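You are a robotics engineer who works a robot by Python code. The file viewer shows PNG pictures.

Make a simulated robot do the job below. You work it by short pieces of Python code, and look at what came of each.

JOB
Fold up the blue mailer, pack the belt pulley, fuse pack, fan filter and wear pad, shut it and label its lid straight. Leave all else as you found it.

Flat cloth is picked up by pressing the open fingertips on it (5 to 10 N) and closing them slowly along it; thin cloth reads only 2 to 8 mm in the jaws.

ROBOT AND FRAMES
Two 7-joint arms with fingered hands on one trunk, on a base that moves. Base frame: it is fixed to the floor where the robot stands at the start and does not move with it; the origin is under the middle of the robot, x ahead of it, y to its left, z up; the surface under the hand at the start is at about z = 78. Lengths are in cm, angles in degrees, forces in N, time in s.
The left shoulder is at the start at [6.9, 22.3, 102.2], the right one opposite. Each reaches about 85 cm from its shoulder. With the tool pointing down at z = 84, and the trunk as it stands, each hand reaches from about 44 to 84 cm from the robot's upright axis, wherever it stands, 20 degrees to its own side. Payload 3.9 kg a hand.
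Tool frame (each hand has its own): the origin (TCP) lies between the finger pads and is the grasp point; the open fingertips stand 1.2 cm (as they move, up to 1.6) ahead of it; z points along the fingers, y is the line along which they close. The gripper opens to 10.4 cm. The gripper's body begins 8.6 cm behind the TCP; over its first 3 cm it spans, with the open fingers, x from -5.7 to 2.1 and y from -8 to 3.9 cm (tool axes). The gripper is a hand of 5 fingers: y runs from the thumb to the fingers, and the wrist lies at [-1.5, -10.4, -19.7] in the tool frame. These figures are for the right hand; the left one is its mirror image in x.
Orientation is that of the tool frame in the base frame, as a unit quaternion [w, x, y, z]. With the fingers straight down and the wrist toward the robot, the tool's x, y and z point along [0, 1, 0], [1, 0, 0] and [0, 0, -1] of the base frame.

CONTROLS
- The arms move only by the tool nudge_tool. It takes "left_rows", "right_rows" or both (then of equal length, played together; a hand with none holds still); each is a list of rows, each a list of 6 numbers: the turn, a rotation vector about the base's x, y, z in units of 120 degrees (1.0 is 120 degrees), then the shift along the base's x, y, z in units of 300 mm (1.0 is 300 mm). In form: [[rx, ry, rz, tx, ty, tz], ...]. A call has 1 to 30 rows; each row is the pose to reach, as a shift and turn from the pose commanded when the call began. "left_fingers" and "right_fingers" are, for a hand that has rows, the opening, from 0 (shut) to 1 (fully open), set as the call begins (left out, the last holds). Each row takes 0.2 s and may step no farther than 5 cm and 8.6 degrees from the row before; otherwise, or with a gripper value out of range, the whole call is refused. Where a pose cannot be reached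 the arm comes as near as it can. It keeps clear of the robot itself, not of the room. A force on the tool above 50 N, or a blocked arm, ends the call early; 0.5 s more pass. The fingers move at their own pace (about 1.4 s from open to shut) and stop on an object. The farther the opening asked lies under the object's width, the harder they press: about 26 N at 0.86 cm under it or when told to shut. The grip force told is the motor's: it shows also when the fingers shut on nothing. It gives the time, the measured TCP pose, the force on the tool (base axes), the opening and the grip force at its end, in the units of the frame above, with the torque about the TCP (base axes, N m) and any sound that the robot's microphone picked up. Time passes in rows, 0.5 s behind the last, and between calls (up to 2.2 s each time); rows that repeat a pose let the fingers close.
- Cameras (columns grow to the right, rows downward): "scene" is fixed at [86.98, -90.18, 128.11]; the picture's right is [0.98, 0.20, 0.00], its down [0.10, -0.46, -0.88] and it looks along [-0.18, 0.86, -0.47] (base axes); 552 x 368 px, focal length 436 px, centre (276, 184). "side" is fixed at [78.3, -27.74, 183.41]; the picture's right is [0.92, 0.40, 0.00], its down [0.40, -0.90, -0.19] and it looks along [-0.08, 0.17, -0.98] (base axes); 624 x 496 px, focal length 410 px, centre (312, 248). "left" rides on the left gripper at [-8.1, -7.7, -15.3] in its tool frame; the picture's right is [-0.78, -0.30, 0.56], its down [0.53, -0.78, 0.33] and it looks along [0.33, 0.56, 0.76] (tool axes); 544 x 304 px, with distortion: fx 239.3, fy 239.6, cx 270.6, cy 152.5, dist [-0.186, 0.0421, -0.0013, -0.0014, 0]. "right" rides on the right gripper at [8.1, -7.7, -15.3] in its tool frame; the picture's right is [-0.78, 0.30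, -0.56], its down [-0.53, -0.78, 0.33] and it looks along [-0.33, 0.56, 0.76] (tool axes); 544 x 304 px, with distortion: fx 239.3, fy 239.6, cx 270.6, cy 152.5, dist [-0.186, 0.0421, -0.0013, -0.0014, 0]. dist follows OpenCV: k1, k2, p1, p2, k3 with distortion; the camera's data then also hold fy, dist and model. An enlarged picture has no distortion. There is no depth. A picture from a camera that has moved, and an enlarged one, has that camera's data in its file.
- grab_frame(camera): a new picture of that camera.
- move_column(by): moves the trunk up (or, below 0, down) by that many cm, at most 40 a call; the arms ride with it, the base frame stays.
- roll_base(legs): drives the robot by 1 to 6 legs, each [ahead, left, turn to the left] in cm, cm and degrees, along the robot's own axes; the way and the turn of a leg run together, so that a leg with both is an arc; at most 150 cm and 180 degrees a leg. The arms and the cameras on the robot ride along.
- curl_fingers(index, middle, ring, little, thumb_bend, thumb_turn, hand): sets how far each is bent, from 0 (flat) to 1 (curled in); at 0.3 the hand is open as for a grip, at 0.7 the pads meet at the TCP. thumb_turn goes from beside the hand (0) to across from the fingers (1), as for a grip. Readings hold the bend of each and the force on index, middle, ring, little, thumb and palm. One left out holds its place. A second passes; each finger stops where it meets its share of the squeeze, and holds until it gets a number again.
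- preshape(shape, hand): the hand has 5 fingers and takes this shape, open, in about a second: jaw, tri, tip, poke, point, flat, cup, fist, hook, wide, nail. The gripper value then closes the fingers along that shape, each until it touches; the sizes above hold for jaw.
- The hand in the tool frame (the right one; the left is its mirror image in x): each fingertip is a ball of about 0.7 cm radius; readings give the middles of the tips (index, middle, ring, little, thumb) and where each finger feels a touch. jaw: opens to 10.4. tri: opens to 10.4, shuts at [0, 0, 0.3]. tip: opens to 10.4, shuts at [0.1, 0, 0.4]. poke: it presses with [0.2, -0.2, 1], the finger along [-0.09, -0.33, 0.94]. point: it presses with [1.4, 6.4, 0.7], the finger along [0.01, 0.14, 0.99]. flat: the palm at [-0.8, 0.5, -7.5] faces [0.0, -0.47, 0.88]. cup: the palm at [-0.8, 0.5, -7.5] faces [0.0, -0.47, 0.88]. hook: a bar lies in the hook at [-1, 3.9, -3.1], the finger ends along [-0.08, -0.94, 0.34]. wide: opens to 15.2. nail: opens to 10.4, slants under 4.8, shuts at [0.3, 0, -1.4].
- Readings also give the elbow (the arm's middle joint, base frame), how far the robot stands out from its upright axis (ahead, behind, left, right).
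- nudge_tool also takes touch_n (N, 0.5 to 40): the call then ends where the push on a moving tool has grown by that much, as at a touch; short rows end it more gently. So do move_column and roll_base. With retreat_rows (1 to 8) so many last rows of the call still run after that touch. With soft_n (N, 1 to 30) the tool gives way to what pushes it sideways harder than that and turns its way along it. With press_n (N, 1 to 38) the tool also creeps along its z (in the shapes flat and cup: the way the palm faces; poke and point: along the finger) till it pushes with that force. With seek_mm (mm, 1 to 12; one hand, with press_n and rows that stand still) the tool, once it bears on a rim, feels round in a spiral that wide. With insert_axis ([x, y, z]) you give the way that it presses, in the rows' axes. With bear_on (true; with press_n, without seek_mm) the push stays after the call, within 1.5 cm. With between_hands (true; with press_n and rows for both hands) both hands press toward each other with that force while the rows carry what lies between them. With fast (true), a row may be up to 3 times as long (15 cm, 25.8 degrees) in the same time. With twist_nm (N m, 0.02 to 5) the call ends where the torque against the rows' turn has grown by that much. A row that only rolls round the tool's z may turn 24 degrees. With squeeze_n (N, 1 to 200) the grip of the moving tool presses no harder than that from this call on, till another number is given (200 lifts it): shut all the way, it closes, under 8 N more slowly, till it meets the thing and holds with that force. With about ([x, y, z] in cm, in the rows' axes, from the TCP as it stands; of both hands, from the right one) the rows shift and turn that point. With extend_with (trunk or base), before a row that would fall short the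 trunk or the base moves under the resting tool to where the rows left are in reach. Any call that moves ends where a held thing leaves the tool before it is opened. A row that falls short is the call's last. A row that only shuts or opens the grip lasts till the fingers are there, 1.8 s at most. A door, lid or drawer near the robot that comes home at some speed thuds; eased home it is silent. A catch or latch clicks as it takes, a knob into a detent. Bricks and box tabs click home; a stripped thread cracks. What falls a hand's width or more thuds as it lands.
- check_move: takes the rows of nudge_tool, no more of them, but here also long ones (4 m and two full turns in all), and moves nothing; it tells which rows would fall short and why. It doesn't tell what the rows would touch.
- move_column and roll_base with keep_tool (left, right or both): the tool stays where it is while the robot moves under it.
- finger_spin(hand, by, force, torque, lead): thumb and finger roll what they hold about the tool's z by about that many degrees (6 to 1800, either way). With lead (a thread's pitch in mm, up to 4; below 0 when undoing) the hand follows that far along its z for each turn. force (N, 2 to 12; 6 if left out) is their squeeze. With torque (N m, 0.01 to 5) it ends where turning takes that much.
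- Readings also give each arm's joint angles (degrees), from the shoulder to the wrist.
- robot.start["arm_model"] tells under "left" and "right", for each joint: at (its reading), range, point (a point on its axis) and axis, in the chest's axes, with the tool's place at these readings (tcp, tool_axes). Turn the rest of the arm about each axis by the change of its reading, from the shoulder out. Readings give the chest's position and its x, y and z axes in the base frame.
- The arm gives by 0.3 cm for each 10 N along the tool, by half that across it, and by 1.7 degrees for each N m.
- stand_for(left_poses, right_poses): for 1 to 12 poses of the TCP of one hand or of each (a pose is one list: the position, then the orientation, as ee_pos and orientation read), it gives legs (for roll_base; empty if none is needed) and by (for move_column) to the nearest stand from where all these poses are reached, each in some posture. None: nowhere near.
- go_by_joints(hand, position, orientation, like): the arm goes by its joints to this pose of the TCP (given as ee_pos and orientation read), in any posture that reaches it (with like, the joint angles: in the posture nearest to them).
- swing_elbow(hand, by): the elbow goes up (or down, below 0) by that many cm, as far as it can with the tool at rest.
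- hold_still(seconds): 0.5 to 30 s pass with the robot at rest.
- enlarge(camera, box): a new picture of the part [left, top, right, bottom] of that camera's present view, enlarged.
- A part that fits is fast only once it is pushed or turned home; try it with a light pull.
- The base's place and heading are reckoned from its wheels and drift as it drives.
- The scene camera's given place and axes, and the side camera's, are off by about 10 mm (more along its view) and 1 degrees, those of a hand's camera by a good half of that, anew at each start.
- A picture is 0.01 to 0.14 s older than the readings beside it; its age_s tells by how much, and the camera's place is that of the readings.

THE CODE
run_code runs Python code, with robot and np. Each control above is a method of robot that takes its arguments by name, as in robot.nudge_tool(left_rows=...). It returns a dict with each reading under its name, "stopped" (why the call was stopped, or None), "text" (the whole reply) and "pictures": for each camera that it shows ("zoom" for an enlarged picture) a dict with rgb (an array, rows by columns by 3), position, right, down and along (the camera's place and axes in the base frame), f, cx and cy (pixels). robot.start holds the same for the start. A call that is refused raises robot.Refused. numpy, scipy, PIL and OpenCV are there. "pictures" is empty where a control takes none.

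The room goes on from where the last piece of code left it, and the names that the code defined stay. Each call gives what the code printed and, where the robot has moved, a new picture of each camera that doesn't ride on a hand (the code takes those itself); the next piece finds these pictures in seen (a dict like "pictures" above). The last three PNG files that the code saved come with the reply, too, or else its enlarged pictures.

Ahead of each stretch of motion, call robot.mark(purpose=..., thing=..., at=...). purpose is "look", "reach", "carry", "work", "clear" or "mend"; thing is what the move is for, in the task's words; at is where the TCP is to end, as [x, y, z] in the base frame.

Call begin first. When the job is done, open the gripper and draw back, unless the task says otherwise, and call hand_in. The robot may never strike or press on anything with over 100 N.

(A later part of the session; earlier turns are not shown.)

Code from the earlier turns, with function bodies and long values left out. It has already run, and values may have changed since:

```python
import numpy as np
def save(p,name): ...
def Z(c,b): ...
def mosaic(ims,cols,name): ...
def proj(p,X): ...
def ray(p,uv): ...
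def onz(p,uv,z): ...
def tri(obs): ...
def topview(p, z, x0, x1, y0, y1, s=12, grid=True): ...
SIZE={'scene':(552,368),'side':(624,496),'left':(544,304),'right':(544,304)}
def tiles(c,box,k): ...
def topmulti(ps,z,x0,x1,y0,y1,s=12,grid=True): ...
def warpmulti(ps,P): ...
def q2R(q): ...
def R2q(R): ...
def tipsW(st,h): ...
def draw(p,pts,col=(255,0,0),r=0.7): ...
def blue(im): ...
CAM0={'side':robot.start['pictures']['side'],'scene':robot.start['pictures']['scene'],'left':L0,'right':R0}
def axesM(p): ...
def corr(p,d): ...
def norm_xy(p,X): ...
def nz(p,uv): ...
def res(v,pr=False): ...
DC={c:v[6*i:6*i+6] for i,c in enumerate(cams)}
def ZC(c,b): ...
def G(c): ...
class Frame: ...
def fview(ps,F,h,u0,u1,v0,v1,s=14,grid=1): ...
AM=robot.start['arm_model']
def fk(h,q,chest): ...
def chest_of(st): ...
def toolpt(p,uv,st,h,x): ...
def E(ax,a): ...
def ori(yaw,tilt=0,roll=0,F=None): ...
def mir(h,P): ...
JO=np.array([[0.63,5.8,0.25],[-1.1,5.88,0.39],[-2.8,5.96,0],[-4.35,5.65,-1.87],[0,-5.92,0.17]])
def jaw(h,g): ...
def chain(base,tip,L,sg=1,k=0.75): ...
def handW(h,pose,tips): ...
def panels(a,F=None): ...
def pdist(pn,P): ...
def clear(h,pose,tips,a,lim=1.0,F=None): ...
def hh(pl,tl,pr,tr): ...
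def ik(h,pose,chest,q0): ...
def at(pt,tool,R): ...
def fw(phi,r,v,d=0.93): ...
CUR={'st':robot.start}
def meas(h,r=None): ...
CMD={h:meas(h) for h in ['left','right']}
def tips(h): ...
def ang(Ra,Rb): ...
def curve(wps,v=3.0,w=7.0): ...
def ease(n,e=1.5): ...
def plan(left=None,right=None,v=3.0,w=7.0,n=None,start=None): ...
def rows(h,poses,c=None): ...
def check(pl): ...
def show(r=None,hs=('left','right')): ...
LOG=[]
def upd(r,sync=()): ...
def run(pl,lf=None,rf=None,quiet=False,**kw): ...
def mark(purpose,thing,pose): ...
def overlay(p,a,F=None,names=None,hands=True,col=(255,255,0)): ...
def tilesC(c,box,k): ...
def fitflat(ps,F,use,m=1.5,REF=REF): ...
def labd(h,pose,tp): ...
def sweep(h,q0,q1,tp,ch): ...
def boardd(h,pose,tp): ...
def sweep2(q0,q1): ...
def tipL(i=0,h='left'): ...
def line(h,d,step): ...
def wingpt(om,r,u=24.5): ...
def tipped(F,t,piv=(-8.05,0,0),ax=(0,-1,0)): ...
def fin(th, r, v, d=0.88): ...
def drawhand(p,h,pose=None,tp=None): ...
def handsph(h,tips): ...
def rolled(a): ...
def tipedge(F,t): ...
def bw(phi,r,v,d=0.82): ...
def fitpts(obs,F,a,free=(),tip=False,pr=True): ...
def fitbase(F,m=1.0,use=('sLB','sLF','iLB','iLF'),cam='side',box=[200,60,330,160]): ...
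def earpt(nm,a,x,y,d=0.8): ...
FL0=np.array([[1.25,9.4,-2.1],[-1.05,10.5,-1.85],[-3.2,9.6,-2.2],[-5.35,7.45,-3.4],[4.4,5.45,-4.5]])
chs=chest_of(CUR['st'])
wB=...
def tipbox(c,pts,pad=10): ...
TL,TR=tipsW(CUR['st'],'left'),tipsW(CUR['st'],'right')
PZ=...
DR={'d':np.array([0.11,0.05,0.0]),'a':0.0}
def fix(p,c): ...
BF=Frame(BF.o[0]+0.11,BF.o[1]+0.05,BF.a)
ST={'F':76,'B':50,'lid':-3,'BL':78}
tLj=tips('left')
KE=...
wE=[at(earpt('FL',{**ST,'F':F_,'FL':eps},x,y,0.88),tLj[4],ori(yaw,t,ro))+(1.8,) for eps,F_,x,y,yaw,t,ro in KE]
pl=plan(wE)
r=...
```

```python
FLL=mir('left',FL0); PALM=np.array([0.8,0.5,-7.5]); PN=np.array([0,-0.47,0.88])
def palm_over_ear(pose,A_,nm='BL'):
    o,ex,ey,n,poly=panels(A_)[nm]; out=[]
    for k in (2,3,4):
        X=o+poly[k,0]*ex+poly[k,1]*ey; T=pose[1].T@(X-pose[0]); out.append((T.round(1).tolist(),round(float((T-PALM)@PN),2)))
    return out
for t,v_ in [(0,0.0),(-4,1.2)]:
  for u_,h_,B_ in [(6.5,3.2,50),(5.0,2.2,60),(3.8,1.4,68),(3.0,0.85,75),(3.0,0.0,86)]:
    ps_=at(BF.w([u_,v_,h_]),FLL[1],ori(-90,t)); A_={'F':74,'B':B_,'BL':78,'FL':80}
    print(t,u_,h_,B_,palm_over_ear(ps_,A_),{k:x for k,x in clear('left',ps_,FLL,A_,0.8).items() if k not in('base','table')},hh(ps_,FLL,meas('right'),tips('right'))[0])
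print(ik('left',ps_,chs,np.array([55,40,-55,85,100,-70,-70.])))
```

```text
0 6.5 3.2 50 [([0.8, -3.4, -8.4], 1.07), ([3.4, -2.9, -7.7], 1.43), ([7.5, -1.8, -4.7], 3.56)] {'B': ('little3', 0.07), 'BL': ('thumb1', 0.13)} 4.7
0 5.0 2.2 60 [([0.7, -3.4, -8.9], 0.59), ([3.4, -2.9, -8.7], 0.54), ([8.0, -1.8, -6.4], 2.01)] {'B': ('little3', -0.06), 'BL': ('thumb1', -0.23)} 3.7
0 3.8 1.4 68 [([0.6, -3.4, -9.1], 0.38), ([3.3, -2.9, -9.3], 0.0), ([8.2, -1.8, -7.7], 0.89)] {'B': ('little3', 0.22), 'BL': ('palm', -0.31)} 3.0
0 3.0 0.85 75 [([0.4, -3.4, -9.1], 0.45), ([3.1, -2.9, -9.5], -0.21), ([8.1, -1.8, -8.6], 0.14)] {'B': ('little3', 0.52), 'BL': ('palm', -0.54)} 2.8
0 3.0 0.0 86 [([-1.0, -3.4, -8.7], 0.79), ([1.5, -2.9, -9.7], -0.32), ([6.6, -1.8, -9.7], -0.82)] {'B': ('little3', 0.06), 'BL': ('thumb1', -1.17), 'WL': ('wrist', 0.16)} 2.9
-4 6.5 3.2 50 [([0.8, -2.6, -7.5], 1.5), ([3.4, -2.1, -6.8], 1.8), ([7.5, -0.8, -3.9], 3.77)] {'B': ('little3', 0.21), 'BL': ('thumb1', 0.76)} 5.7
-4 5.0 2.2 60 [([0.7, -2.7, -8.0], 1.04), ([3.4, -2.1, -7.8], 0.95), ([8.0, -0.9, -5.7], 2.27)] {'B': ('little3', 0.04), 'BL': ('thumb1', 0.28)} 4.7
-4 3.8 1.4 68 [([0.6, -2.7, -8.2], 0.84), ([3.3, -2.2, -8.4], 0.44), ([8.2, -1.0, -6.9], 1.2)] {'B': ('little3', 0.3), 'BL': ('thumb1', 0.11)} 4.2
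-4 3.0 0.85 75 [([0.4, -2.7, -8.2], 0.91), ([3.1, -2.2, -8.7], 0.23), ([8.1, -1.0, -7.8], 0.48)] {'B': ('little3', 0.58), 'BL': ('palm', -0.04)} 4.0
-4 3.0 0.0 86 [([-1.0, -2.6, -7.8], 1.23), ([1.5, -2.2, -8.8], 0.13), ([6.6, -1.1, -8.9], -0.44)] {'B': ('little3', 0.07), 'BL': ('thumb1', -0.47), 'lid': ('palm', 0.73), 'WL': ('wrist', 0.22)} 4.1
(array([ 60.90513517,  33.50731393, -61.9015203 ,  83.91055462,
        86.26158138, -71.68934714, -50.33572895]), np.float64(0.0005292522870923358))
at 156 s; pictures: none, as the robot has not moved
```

```python
ST={'F':74,'B':50,'lid':-3,'BL':78,'FL':80}
PIN=np.array([-0.3,0,0.35]); tP=np.array([[-0.6,0.8,0.4],[1.1,7.4,-0.1],[2.9,7.2,-0.5],[4.5,6.2,-2.2],[0,-0.9,0.3]]); tLj=jaw('left',1)
def grip_pose(B_,eps,yaw,t=-23,ro=0): return at(earpt('BL',{'B':B_,'BL':eps},5.6,2.9,0.0),PIN,ori(yaw,t,ro))
g0=grip_pose(50,78,-98,-20,4); g1=grip_pose(84,88,-91,-23,4)
q=np.array([60,33,-70,80,110,-80,-60.])
for g,A_,tp in [(g0,ST,tLj),(g0,ST,tP),(g1,{**ST,'B':84,'BL':88,'lid':-1},tP)]:
    q,e=ik('left',g,chs,q); print(BF.l(g[0]+tp@g[1].T).round(1).tolist(),clear('left',g,tp,A_,1.5),hh(g,tp,meas('right'),tips('right')),q.round(),round(e,2))
tLn=tips('left'); CMD['left']=meas('left')
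wL=[at(earpt('FL',{**ST,'F':72,'FL':eps},6,2.8,1.0),tLn[4],ori(yaw,30,ro))+(2.2,) for eps,yaw,ro in [(125,-112,-5),(85,-102,0)]]+[at(BF.w([-0.5,17.5,8]),tLj[4],ori(-97,12,2)),(g0[0]+BF.R@[-1,0,2],ori(-98,-12,4)),g0+(1.5,)]
pl=plan(wL); print([clear('left',p,tLj,ST,0.5) for p in pl['left']]); r=check(pl); r=check(plan(wL+[g1]))
```

```text
[[4.8, 8.1, 4.0], [6.5, 7.8, 3.9], [8.1, 7.4, 4.4], [9.5, 6.8, 6.4], [6.6, 18.9, 8.1]] {} (10.8, 'middle2', 'middle3') [ 80.  29. -75.  79.  86. -81. -51.] 0.0
[[5.3, 12.8, 5.5], [6.3, 6.2, 3.9], [8.0, 6.0, 4.4], [9.5, 6.2, 6.5], [6.1, 14.2, 6.2]] {'BL': ('thumb2', -0.19)} (9.6, 'middle2', 'middle3') [ 80.  29. -75.  79.  86. -81. -51.] 0.0
[[2.5, 11.8, 3.2], [4.2, 5.5, 1.2], [6.0, 5.5, 1.8], [7.5, 5.7, 3.9], [3.1, 13.3, 4.0]] {'base': ('middle3', 0.31), 'B': ('little3', 0.18), 'BL': ('index3', -0.07), 'lid': ('little1', 0.56), 'table': ('middle3', 0.57)} (7.5, 'middle2', 'middle3') [ 78.  30. -77.  87.  80. -80. -36.] 0.0
[{'F': ('middle3', 0.4)}, {}, {}, {'FL': ('thumb2', -0.97)}, {'FL': ('thumb3', -0.09)}, {}, {}, {}, {}, {}, {}, {}, {}, {}]
check: every row is in reach
left fingertips at the last pose, as now bent (base frame): [[50.5, 12.5, 81.9], [52.1, 12.6, 81.9], [53.7, 12.5, 82.3], [55.2, 12.4, 84.3], [49.8, 23.1, 85.9]]
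check: every row is in reach
left fingertips at the last pose, as now bent (base frame): [[48.5, 11.1, 79.3], [50.1, 11.4, 79.3], [51.7, 11.5, 79.8], [53.2, 11.5, 81.7], [46.6, 21.3, 83.9]]
at 159 s; pictures: scene, side
```

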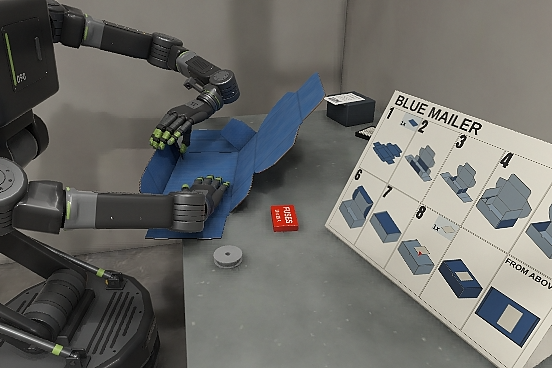

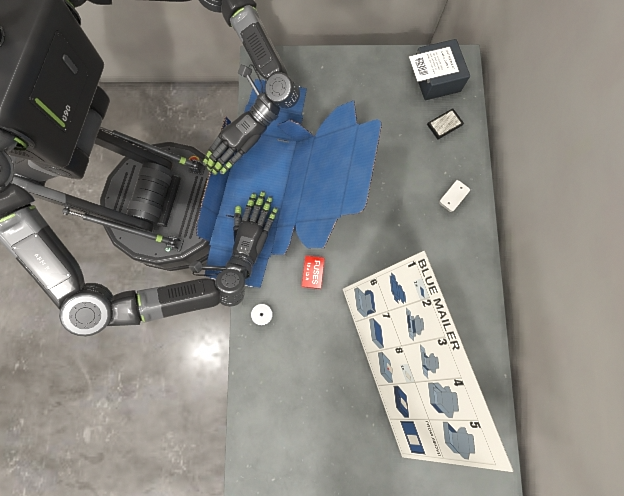

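```python
import inspect
ps=[G('scene'),G('side'),G('left'),G('right')]
z1=ZC('side',[170,90,370,330]); z2=ZC('scene',[60,120,300,280])
mosaic([z1['rgb'],z2['rgb']],2,'a.png')
mosaic([ps[2]['rgb'],ps[3]['rgb']],2,'b.png')
mosaic([ps[0]['rgb'],ps[1]['rgb']],2,'c.png')
show()
```

```text
t 155.8 stopped: None {}
  left tcp(box) [-8.73  2.53  6.06] err [0. 0. 0.] 0.0 F(box) [-0.1  0.2  0.7] ff [0.0, 0.0, 0.0, 0.0, 0.6, 0.0] open 9.05 q [73, 30, -83, 80, 140, -75, -84]
  right tcp(box) [  1.14 -12.71  -5.62] err [0.09 0.16 0.11] 1.8 F(box) [-0.6  3.3 25.2] ff [9.4, 11.4, 3.8, 0.0, 0.9, 0.1] open 9.58 q [54, 43, -68, 72, 132, -57, -93]
at 161 s; pictures: a.png, b.png, c.png
```

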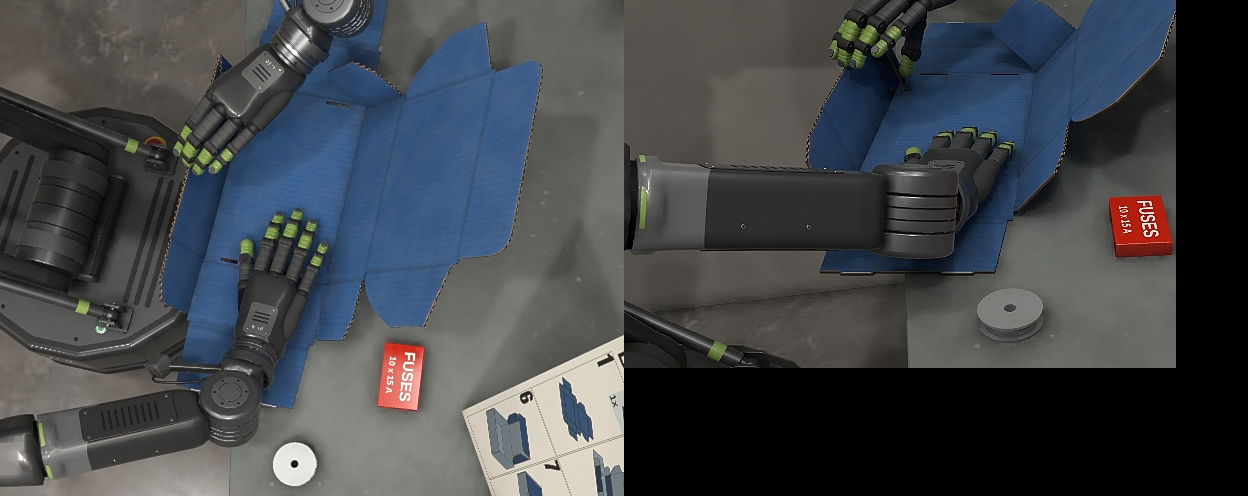

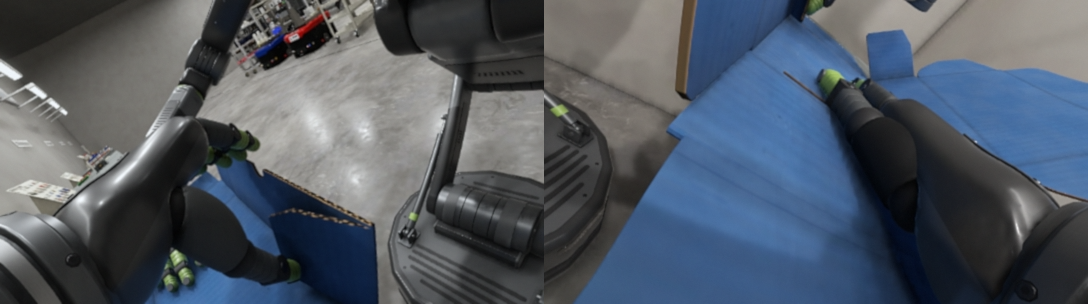

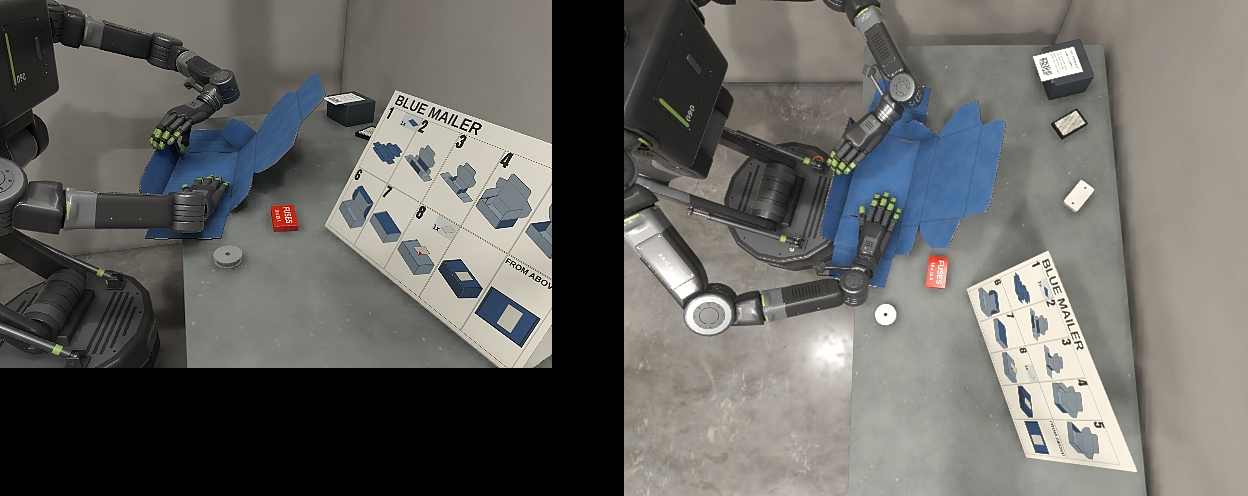

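```python
print(LOG[-1])
for w_ in wL: print(BF.l(w_[0]).round(1), (BF.R.T@w_[1]).round(2)[:,1], (BF.R.T@w_[1]).round(2)[:,2], w_[2:] )
print(AM['left']['range'],AM['right']['range'])
```

```text
time_s: 155.8
left_ee_pos: [38.5, 4.23, 84.06]
left_orientation: [0.24, 0.95, -0.162, -0.114]
left_wrist_force: [-0.1, 0.2, 0.7]
left_moment: [0.0, -0.03, -0.03]
left_opening: 9.05
left_finger_force: 0.2
left_shape: jaw
left_bend: [0.31, 0.3, 0.3, 0.31, 0.38, 0.97]
left_finger forces: [0.0, 0.0, 0.0, 0.0, 0.6, 0.0]
left_fingertips: [[-0.63, 5.96, 0.28], [1.1, 5.93, 0.39], [2.72, 5.97, -0.02], [4.29, 5.61, -1.79], [-0.03, -5.54, 0.13]]
left_touch: [-, -, -, -, [-0.37, -5.1, 0.63]]
left_joint angles: [73.0, 30.0, -83.4, 79.5, 140.3, -75.2, -83.9]
left_elbow: [23.68, 37.51, 100.13]
right_ee_pos: [51.45, -8.5, 72.38]
right_orientation: [-0.015, -0.086, 0.971, 0.222]
right_wrist_force: [-1.3, 3.1, 25.2]
right_still pressing with: 25
right_moment: [1.76, 0.18, 0.05]
right_opening: 9.58
right_finger_force: 0.0
right_shape: flat
right_bend: [0.01, 0.0, 0.0, 0.0, 0.7, 0.0]
right_finger forces: [9.4, 11.4, 3.8, 0.0, 0.9, 0.1]
right_fingertips: [[1.19, 9.59, -2.34], [-1.11, 10.57, -1.97], [-3.25, 9.67, -2.38], [-5.45, 7.63, -3.53], [4.05, 5.68, -4.75]]
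right_touch: [[1.25, 9.46, -2.07], [-1.1, 10.48, -1.58], [-3.36, 9.57, -1.94], -, [3.47, 3.46, -4.98]]
right_joint angles: [53.5, 43.1, -68.0, 72.1, 131.9, -56.8, -93.2]
right_elbow: [32.51, -42.84, 94.89]
left joints allow a turn about the tool's z of: [100.0, -70.0]
trunk travel left (down, up): [-23.2, 15.9]
robot x, y, heading: [1.31, -5.25, 11.8]
stands out: [57.4, 40.2, 44.1, 50.7]
chest position: [0.65, -5.22, 111.61]
chest axes: [[0.9738, 0.2082, -0.0912], [-0.2091, 0.9779, -0.0002], [0.0891, 0.0193, 0.9958]]
[-5.2  5.2  7.4] [-0.28 -0.82  0.5 ] [-0.26 -0.44 -0.86] (2.2,)
[-4.3  9.2  7.5] [-0.18 -0.85  0.5 ] [-0.1  -0.49 -0.87] (2.2,)
[-1.2 11.8  9.4] [-0.13 -0.97  0.21] [ 0.01 -0.21 -0.98] ()
[ 5.  13.3  8.2] [-0.12 -0.97 -0.21] [ 0.1   0.2  -0.98] ()
[ 6.  13.3  6.2] [-0.11 -0.93 -0.34] [ 0.11  0.33 -0.94] (1.5,)
[[-66.0, 170.0], [-23.0, 147.0], [-147.0, 147.0], [2.0, 144.0], [-164.0, 164.0], [-115.0, 115.0], [-172.0, 172.0]] [[-66.0, 170.0], [-23.0, 147.0], [-147.0, 147.0], [2.0, 144.0], [-164.0, 164.0], [-115.0, 115.0], [-172.0, 172.0]]
at 161 s; pictures: none, as the robot has not moved
```

```python
A={'F':68,'B':50,'lid':-3,'BL':78,'FL':160}
z1=ZC('side',[215,70,375,200]); z2=ZC('scene',[130,65,330,200]); pr=G('right')
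zr=ZC('right',[230,0,430,130])
mosaic([overlay(z1,A),overlay(z2,A),overlay(zr,A),z1['rgb']],2,'a.png')
```

```text
at 164 s; pictures: a.png
```

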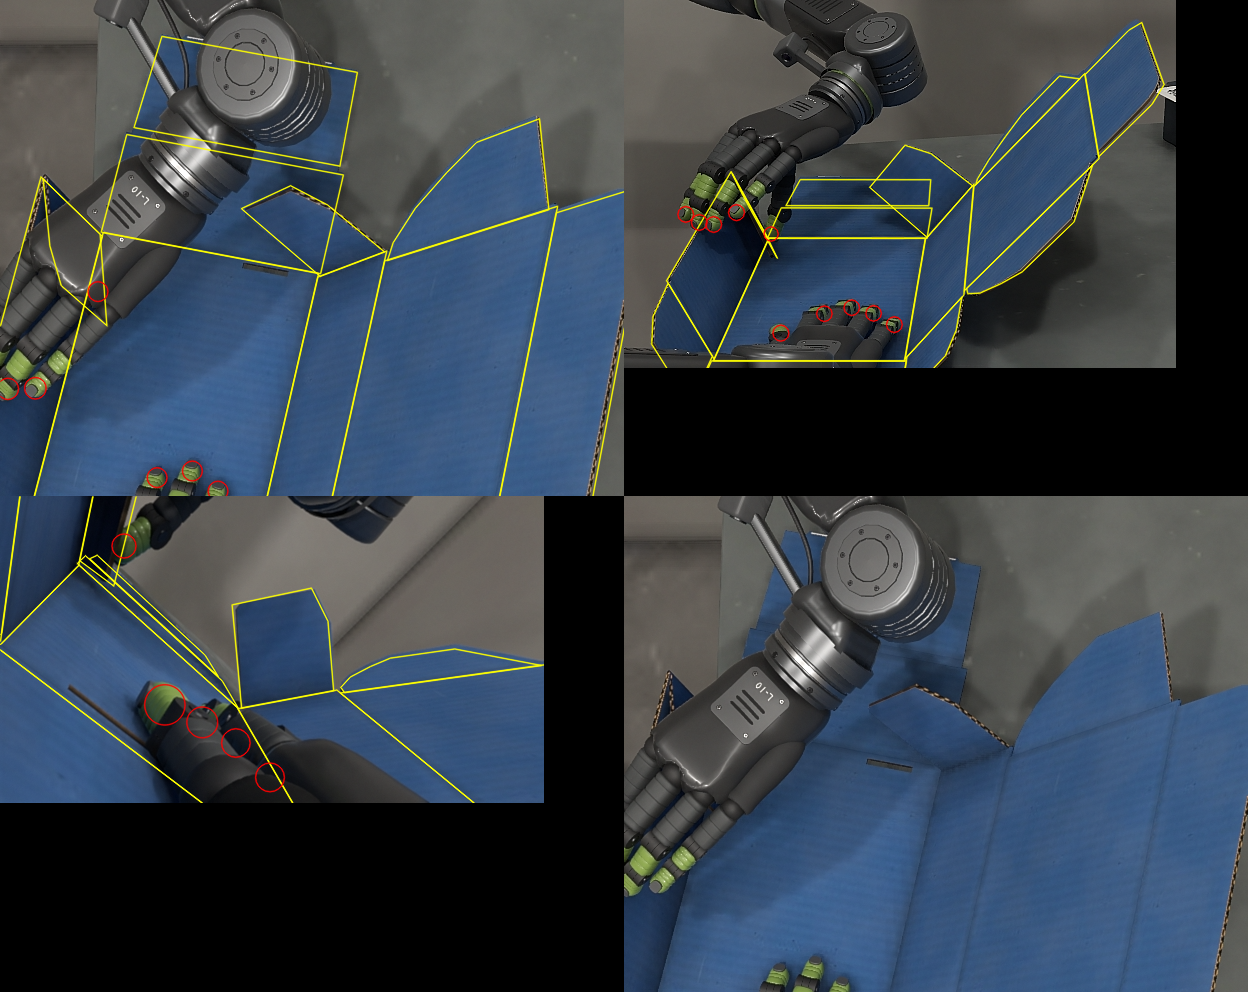

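```python
TH_=tLj[4]
def thp(p,y,t,r=0,h='left'): return at(BF.w(p),mir(h,JO[4]),ori(y,t,r))
g0=grip_pose(50,78,-98,-20,4); g1=grip_pose(84,88,-91,-23,4)
print('g0 tips',BF.l(g0[0]+tLj@g0[1].T).round(1)); print('g1 tips',BF.l(g1[0]+tP@g1[1].T).round(1))
wL=[thp([-3.5,9.6,3.7],-113,30,-4)+(2.4,),thp([-2.5,14.4,4.4],-103,28,0)+(2.4,),thp([-0.3,18.2,6.0],-98,14,0),thp([5.0,19.3,8.6],-98,-10,2),g0+(1.6,)]
pl=plan(left=wL)
for p_ in pl['left']:
    e_=80
    while e_<170 and clear('left',p_,tLj,{**ST,'FL':e_},0.0).get('FL'): e_+=4
    print(BF.l(p_[0]+p_[1]@TH_).round(1),e_,clear('left',p_,tLj,{**ST,'FL':e_},0.9),hh(p_,tLj,meas('right'),tips('right')))
check(pl)
for B_,e_,y_,t_ in [(50,78,-98,-20),(60,82,-96,-21),(72,85,-93,-22),(84,88,-91,-23)]:
    g_=grip_pose(B_,e_,y_,t_,4); print(B_,clear('left',g_,tP,{**ST,'B':B_,'BL':e_},1.2),hh(g_,tP,meas('right'),tips('right')),ik('left',g_,chest_of(CUR['st']),np.array(CUR['st']['left_joint angles']))[0].round())
```

```text
g0 tips [[ 4.8  8.1  4. ]
 [ 6.5  7.8  3.9]
 [ 8.1  7.4  4.4]
 [ 9.5  6.8  6.4]
 [ 6.6 18.9  8.1]]
g1 tips [[ 2.5 11.8  3.2]
 [ 4.2  5.5  1.2]
 [ 6.   5.5  1.8]
 [ 7.5  5.7  3.9]
 [ 3.1 13.3  4. ]]
[-5.6  7.3  3.1] 80 {'F': ('middle3', 0.41)} (9.6, 'little3', 'index2')
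[-3.9  8.8  3.5] 80 {} (9.2, 'ring3', 'index2')
[-3.2 10.9  3.9] 112 {'FL': ('thumb3', 0.01)} (10.0, 'ring3', 'index3')
[-2.7 13.5  4.3] 88 {'FL': ('thumb3', 0.12)} (11.1, 'ring3', 'middle2')
[-2.  15.7  4.7] 80 {} (12.0, 'ring3', 'middle3')
[-0.9 17.6  5.6] 80 {} (12.2, 'ring3', 'middle3')
[ 0.4 18.6  6.4] 80 {} (12.1, 'ring3', 'middle3')
[ 2.  19.1  7.2] 80 {} (12.0, 'ring3', 'middle3')
[ 3.7 19.4  7.9] 80 {} (11.9, 'middle3', 'middle3')
[ 5.1 19.3  8.7] 80 {} (11.6, 'middle2', 'middle3')
[ 6.3 19.   8.3] 80 {} (11.0, 'middle2', 'middle3')
[ 6.6 18.9  8.1] 80 {} (10.8, 'middle2', 'middle3')
check: every row is in reach
left fingertips at the last pose, as now bent (base frame): [[50.5, 12.5, 81.9], [52.1, 12.6, 81.9], [53.7, 12.5, 82.3], [55.2, 12.4, 84.3], [49.8, 23.2, 86.0]]
50 {'BL': ('thumb2', -0.19)} (9.6, 'middle2', 'middle3') [ 94.  30. -98.  80. 101. -68. -51.]
60 {'BL': ('thumb2', -0.13)} (8.8, 'middle2', 'middle3') [ 94.  30. -98.  83.  98. -67. -46.]
72 {'B': ('little3', 0.69), 'BL': ('index3', -0.07)} (8.1, 'middle2', 'middle3') [ 93.  31. -97.  86.  95. -67. -40.]
84 {'base': ('middle3', 0.31), 'B': ('little3', 0.18), 'BL': ('index3', -0.07), 'lid': ('little1', 0.56), 'table': ('middle3', 0.57)} (7.5, 'middle2', 'middle3') [ 91.  31. -97.  87.  92. -67. -35.]
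at 166 s; pictures: scene, side
```

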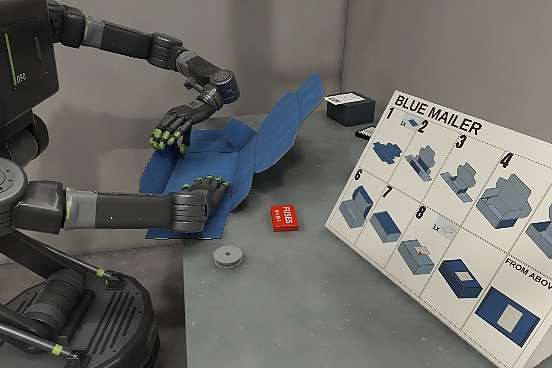

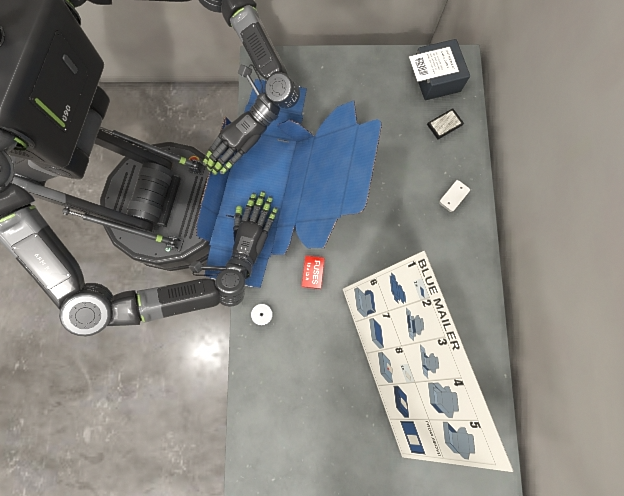

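```python
mark('reach','blue mailer (back-left ear, to hold the back wall up)',g0)
r=run(pl)
A={'F':74,'B':50,'lid':-3,'BL':78,'FL':80}
z1=ZC('side',[215,70,375,200]); z2=ZC('scene',[130,65,330,200]); pl_=G('left')
zr=ZC('right',[200,0,430,140])
mosaic([overlay(z1,A),overlay(z2,A),overlay(zr,A),overlay(pl_,A)],2,'a.png')
```

```text
>> right_still pressing with: 25 | right_touch: [[1.18, 9.49, -2.07], [-1.11, 10.36, -1.58], [-3.33, 9.47, -2.03], -, [2.99, 2.88, -5.69]] | left joints allow a turn about the tool's z of: [120.0, -210.0]
t 168.9 stopped: None {}
  left tcp(box) [ 5.92 13.43  6.23] err [-0.05  0.12  0.01] 0.4 F(box) [-0.3  0.4  0.3] ff [0.1, 0.0, 0.0, 0.0, 0.1, 0.0] open 9.64 q [96, 30, -100, 80, 104, -66, -52]
at 170 s; pictures: scene, side, a.png
```

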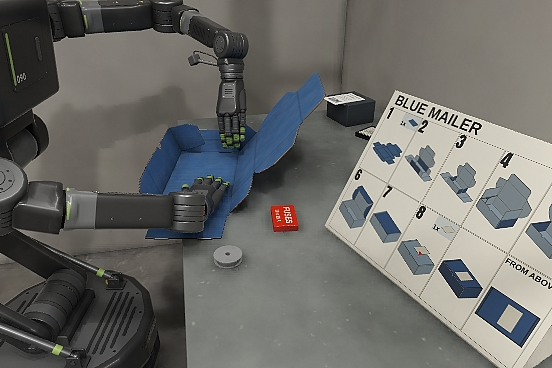

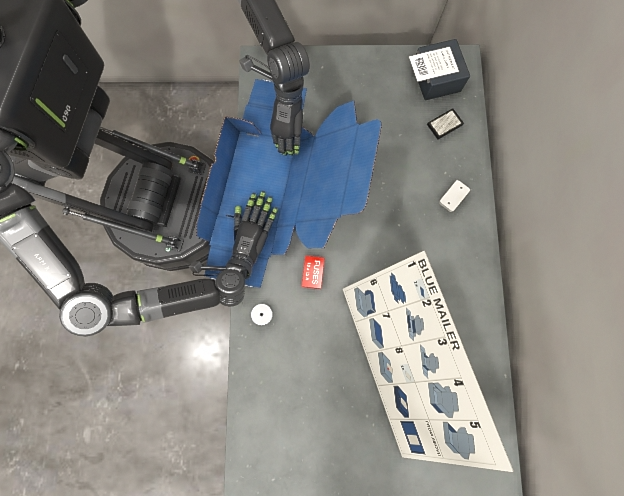

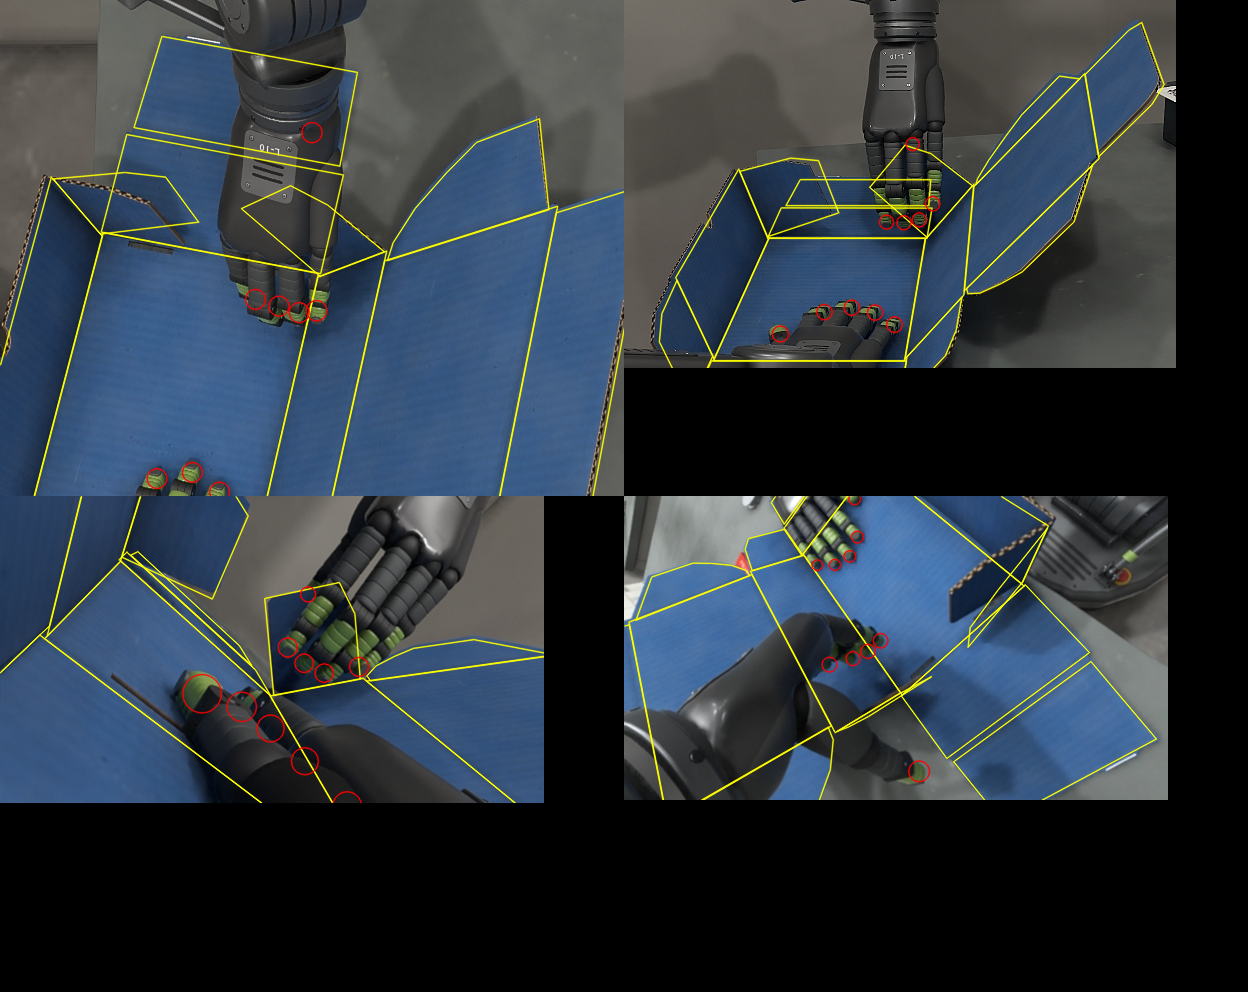

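```python
mark('reach','blue mailer (pinch the back-left ear)',g0)
r=upd(robot.curl_fingers(hand='left',index=0.76,thumb_bend=0.76,middle=0.21,ring=0.21,little=0.28)); show(r,('left',))
print(r['left_bend'],r['left_fingertips'],r['left_touch']); print(BF.l(tipsW(r,'left')).round(1))
A={'F':72,'B':50,'lid':-3,'BL':82,'FL':93}
z1=ZC('side',[215,70,375,200]); z2=ZC('scene',[130,65,330,200]); pl_=G('left')
zr=ZC('right',[200,0,430,140])
mosaic([overlay(z1,A),overlay(z2,A),overlay(zr,A),overlay(pl_,A)],2,'a.png')
```

```text
>> left_mean force: [0.17, 0.03, 0.14] | left_touch: [[-0.67, 1.03, 0.63], -, -, -, [-0.67, 0.41, -0.08]] | right_mean force: [-1.08, 2.71, 25.52] | right_still pressing with: 25 | right_touch: [[1.22, 9.42, -2.08], [-1.08, 10.43, -1.61], [-3.25, 9.57, -1.97], -, [4.16, 5.32, -4.13]]
t 171.1 stopped: None {}
  left tcp(box) [ 5.98 13.41  6.14] err [ 0.01  0.1  -0.08] 0.4 F(box) [ 0.2 -1.4 -0.7] ff [5.3, 0.0, 0.0, 0.1, 4.8, 0.0] open 0.17 q [96, 30, -100, 80, 104, -66, -52]
[0.64, 0.21, 0.21, 0.3, 0.76, 0.98] [[-0.73, 1.45, 0.34], [1.11, 7.43, 0.04], [2.87, 7.2, -0.41], [4.27, 5.67, -1.92], [-0.65, -0.23, 0.03]] [[-0.67, 1.03, 0.63], None, None, None, [-0.67, 0.41, -0.08]]
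[[ 5.1 12.3  5.3]
 [ 6.3  6.3  3.7]
 [ 8.   6.1  4.3]
 [ 9.4  6.9  6.3]
 [ 5.4 13.7  6.1]]
at 172 s; pictures: scene, side, a.png
```

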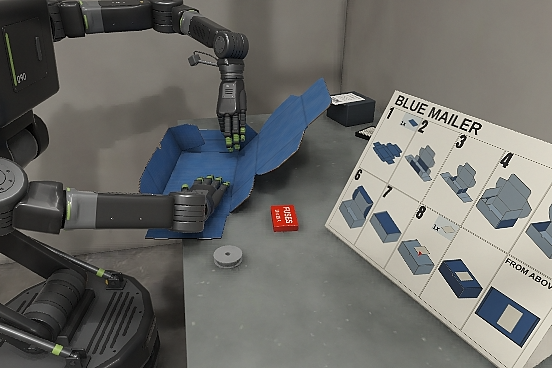

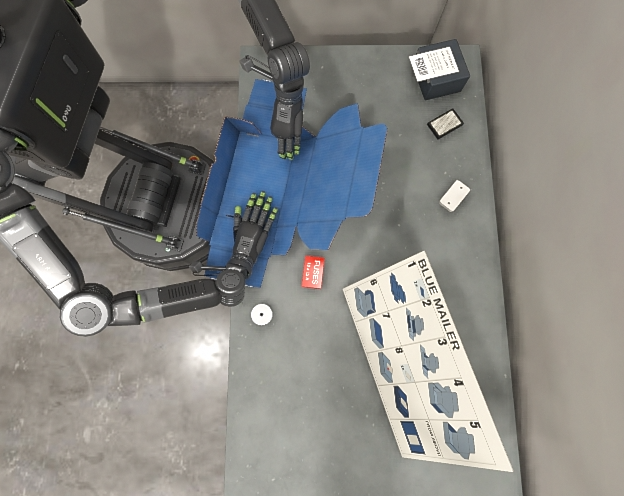

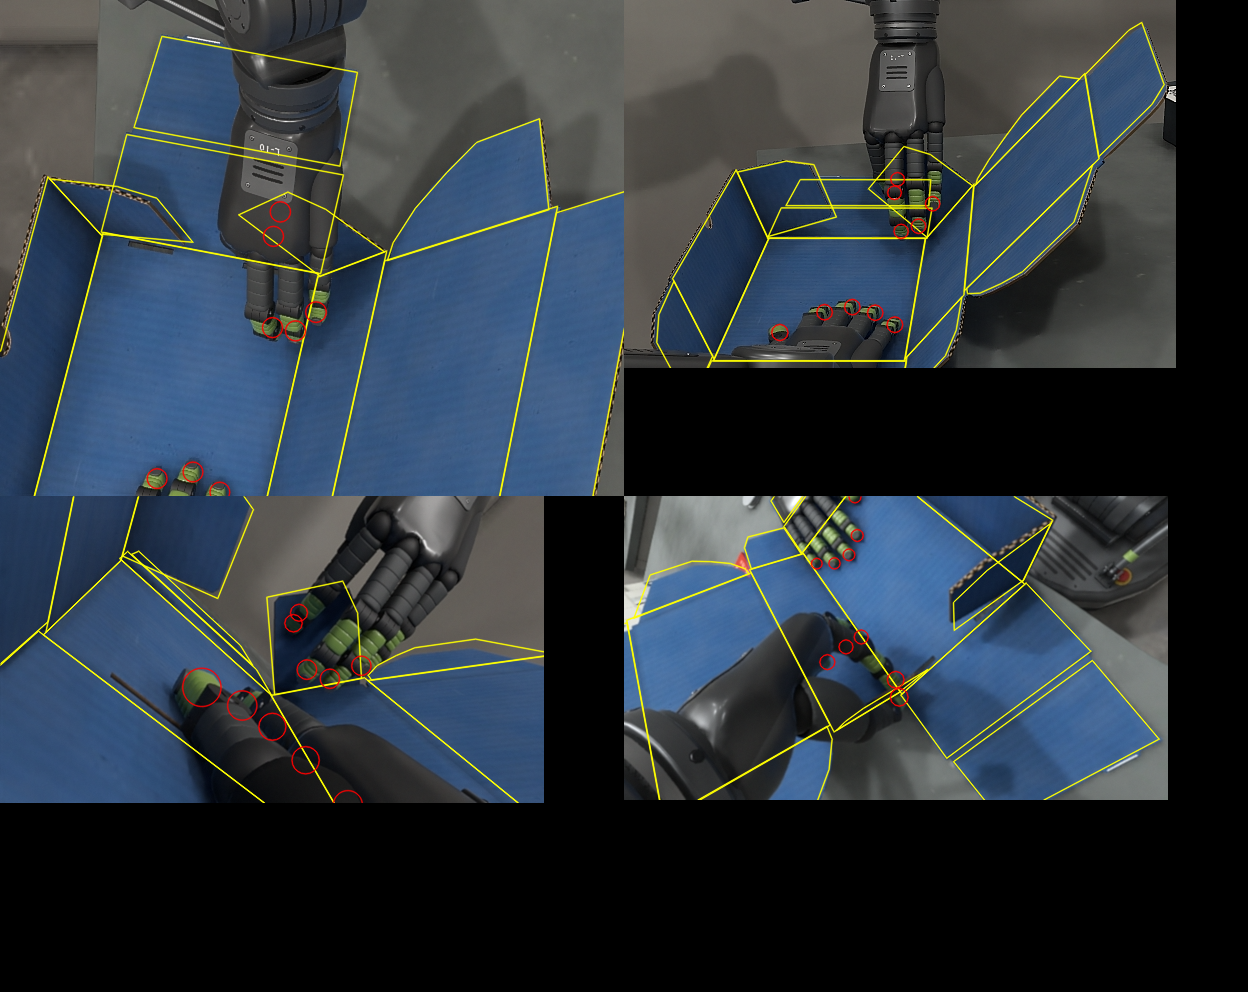

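```python
z1=ZC('side',[290,80,410,200]); z2=ZC('scene',[240,65,360,160])
ims=[]
for B_ in (44,47):
    A={'F':72,'B':B_,'lid':-3,'BL':84,'FL':97}
    ims+=[overlay(z1,A),overlay(z2,A)]
mosaic(ims,2,'a.png')
tP=tips('left'); PINl=(tP[0]+tP[4])/2; pw=BF.l(meas('left')[0]+meas('left')[1]@PINl); print(pw)
def pinpose(dB,y,t,ro,v=12.75):
    a_=np.arctan2(pw[2]-.13,pw[0]-8.05)+np.radians(dB); rr=np.hypot(pw[2]-.13,pw[0]-8.05)
    return at(BF.w([8.05+rr*np.cos(a_),v,.13+rr*np.sin(a_)]),PINl,ori(y,t,ro))
for dB,y,t,ro in [(30,-92,-24,4),(30,-88,-24,0),(30,-88,-24,-4),(30,-86,-24,2),(36,-88,-24,0),(36,-86,-24,4)]:
    g_=pinpose(dB,y,t,ro); print(dB,y,t,ro,BF.l(g_[0]+tP@g_[1].T).round(1).tolist(),clear('left',g_,tP,{**ST,'B':46+dB,'BL':88},1.5))
```

```text
[ 5.25230212 12.99549295  5.71419654]
30 -92 -24 4 [[2.8, 12.0, 3.1], [4.6, 6.4, 1.1], [6.3, 6.4, 1.7], [7.6, 7.1, 3.8], [2.9, 13.5, 4.1]] {'base': ('middle3', 0.14), 'B': ('little3', 0.53), 'BL': ('index3', -0.33), 'lid': ('little1', 1.4), 'table': ('middle3', 0.4)}
30 -88 -24 0 [[2.8, 12.0, 3.1], [4.9, 6.5, 0.9], [6.6, 6.6, 1.4], [8.0, 7.4, 3.4], [2.9, 13.5, 4.1]] {'base': ('middle3', 0.01), 'B': ('little3', 0.07), 'BL': ('index3', -0.33), 'lid': ('little1', 0.68), 'table': ('middle3', 0.27)}
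30 -88 -24 -4 [[2.8, 12.0, 3.1], [4.7, 6.5, 0.8], [6.5, 6.6, 1.2], [8.0, 7.4, 3.1], [2.9, 13.5, 4.0]] {'base': ('middle3', -0.11), 'B': ('little3', 0.01), 'BL': ('index3', -0.33), 'lid': ('little1', 0.37), 'table': ('middle3', 0.15)}
30 -86 -24 2 [[2.9, 12.0, 3.1], [5.2, 6.6, 1.0], [6.9, 6.8, 1.6], [8.2, 7.6, 3.6], [2.8, 13.5, 4.1]] {'base': ('middle3', 0.07), 'B': ('little3', -0.06), 'BL': ('index3', -0.34), 'lid': ('little1', 0.67), 'table': ('middle3', 0.33)}
36 -88 -24 0 [[2.5, 12.0, 2.5], [4.5, 6.5, 0.4], [6.3, 6.6, 0.9], [7.7, 7.4, 2.9], [2.5, 13.5, 3.5]] {'base': ('middle3', -0.56), 'B': ('little2', -0.02), 'BL': ('index3', -0.33), 'lid': ('little1', 0.15), 'WL': ('palm', 1.19), 'table': ('middle3', -0.3)}
36 -86 -24 4 [[2.5, 12.0, 2.5], [4.9, 6.6, 0.5], [6.6, 6.8, 1.1], [7.8, 7.6, 3.2], [2.5, 13.5, 3.5]] {'base': ('middle3', -0.43), 'B': ('little3', -0.14), 'BL': ('index3', -0.34), 'lid': ('little1', 0.37), 'table': ('middle3', -0.17)}
at 172 s; pictures: a.png
```

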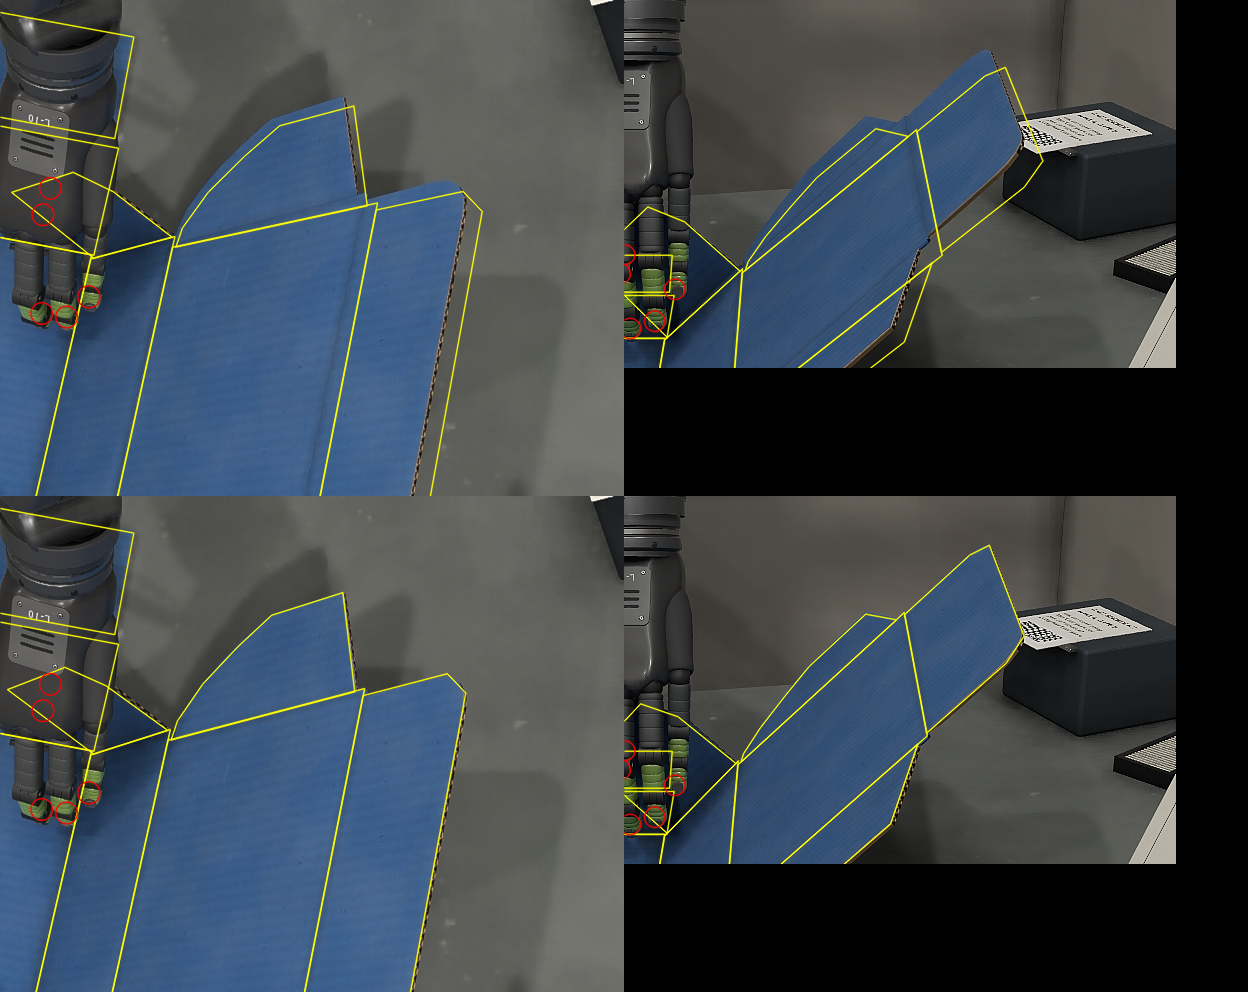

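```python
print(BF.l(tipsW(CUR['st'],'right')).round(1))
for B_ in (70,80,85,88): print(B_,clear('right',meas('right'),tips('right'),{**ST,'B':B_,'BL':88},1.5))
for dB,y,t,ro in [(31,-95,-23,3),(31,-95,-23,0),(36,-95,-23,3),(36,-95,-23,0)]:
    g_=pinpose(dB,y,t,ro); print(dB,y,t,ro,BF.l(g_[0]+tP@g_[1].T).round(1).tolist(),clear('left',g_,tP,{**ST,'B':47+dB,'BL':88},1.5))
```

```text
[[ 0.3 -5.2  0.9]
 [ 2.7 -4.2  0.9]
 [ 4.8 -5.3  0.9]
 [ 6.8 -7.7  1. ]
 [-2.9 -9.5  1.2]]
70 {'base': ('ring3', -0.05), 'B': ('little3', 0.66), 'BR': ('little1', 1.49), 'SR': ('thumb1', -0.64), 'IR': ('cuff', 0.32), 'table': ('thumb1', -0.38)}
80 {'base': ('ring3', -0.05), 'B': ('little3', 0.57), 'BR': ('little1', 1.21), 'SR': ('thumb1', -0.64), 'IR': ('cuff', 0.32), 'table': ('thumb1', -0.38)}
85 {'base': ('ring3', -0.05), 'B': ('little3', 0.51), 'BR': ('little1', 1.04), 'SR': ('thumb1', -0.64), 'IR': ('cuff', 0.32), 'table': ('thumb1', -0.38)}
88 {'base': ('ring3', -0.05), 'B': ('little3', 0.47), 'BR': ('little1', 0.93), 'SR': ('thumb1', -0.64), 'IR': ('cuff', 0.32), 'table': ('thumb1', -0.38)}
31 -95 -23 3 [[2.7, 12.0, 3.0], [4.1, 6.3, 1.0], [5.9, 6.2, 1.6], [7.2, 6.9, 3.7], [2.9, 13.5, 3.9]] {'base': ('middle3', 0.12), 'B': ('little3', 0.75), 'BL': ('index3', -0.33), 'lid': ('little1', 1.39), 'table': ('middle3', 0.38)}
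31 -95 -23 0 [[2.7, 12.0, 3.0], [4.0, 6.3, 0.9], [5.8, 6.2, 1.4], [7.2, 6.9, 3.4], [2.9, 13.5, 3.9]] {'base': ('middle3', 0.02), 'B': ('little3', 0.69), 'BL': ('index3', -0.33), 'lid': ('little1', 1.14), 'table': ('middle3', 0.28)}
36 -95 -23 3 [[2.4, 12.0, 2.5], [3.9, 6.3, 0.6], [5.6, 6.2, 1.2], [7.0, 6.9, 3.2], [2.6, 13.5, 3.5]] {'base': ('middle3', -0.35), 'B': ('little3', 0.67), 'BL': ('index3', -0.33), 'lid': ('little1', 0.98), 'table': ('middle3', -0.09)}
36 -95 -23 0 [[2.4, 12.0, 2.5], [3.7, 6.3, 0.5], [5.5, 6.2, 1.0], [7.0, 6.9, 3.0], [2.6, 13.5, 3.5]] {'base': ('middle3', -0.45), 'B': ('little2', 0.63), 'BL': ('index3', -0.33), 'lid': ('little1', 0.65), 'WL': ('palm', 1.32), 'table': ('middle3', -0.19)}
at 172 s; pictures: none, as the robot has not moved
```

```python
wL=[pinpose(11,-97,-21,3,12.95)+(0.7,),pinpose(22,-96,-22,2,12.85)+(0.7,),pinpose(32,-95,-23,0.5)+(0.7,)]
pl=plan(left=wL); print(len(pl['left']))
mark('work','blue mailer (raise the back wall by its ear)',wL[-1])
r=run(pl); print(r['left_fingertips'],r['left_touch']); print(BF.l(tipsW(r,'left')).round(1))
A={'F':72,'B':79,'lid':-1,'BL':87,'FL':97}
z1=ZC('side',[215,70,375,260]); z2=ZC('scene',[130,30,330,240]); pl_=G('left')
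zr=ZC('right',[200,0,430,140])
mosaic([overlay(z1,A),overlay(z2,A),overlay(zr,A),overlay(pl_,A)],2,'a.png')
```

```text
7
  >> left_touch: [[-0.7, 0.7, 0.42], [0.67, 7.92, 0.75], -, -, [-0.27, 0.08, -0.17]] | right_still pressing with: 25 | right_touch: [[1.19, 9.38, -2.08], [-1.17, 10.4, -1.6], [-3.26, 9.55, -2.0], -, [3.39, 3.35, -4.94]] | left joints allow a turn about the tool's z of: [120.0, -210.0]
t 173.6 stopped: None {}
  left tcp(box) [ 3.5  13.19  3.96] err [0.06 0.02 0.16] 0.7 F(box) [2.3 1.3 6.7] ff [10.1, 4.0, 0.1, 0.0, 10.7, 0.0] open 0.03 q [95, 30, -102, 83, 101, -66, -44]
[[-0.68, 0.97, 0.25], [1.11, 7.34, 0.02], [2.87, 7.2, -0.41], [4.33, 5.83, -2.02], [-0.38, -0.44, 0.15]] [[-0.7, 0.7, 0.42], [0.67, 7.92, 0.75], None, None, [-0.27, 0.08, -0.17]]
[[ 2.8 12.4  3.4]
 [ 4.1  6.3  1.2]
 [ 5.8  6.2  1.6]
 [ 7.3  6.7  3.7]
 [ 3.2 13.7  4. ]]
at 174 s; pictures: scene, side, a.png
```

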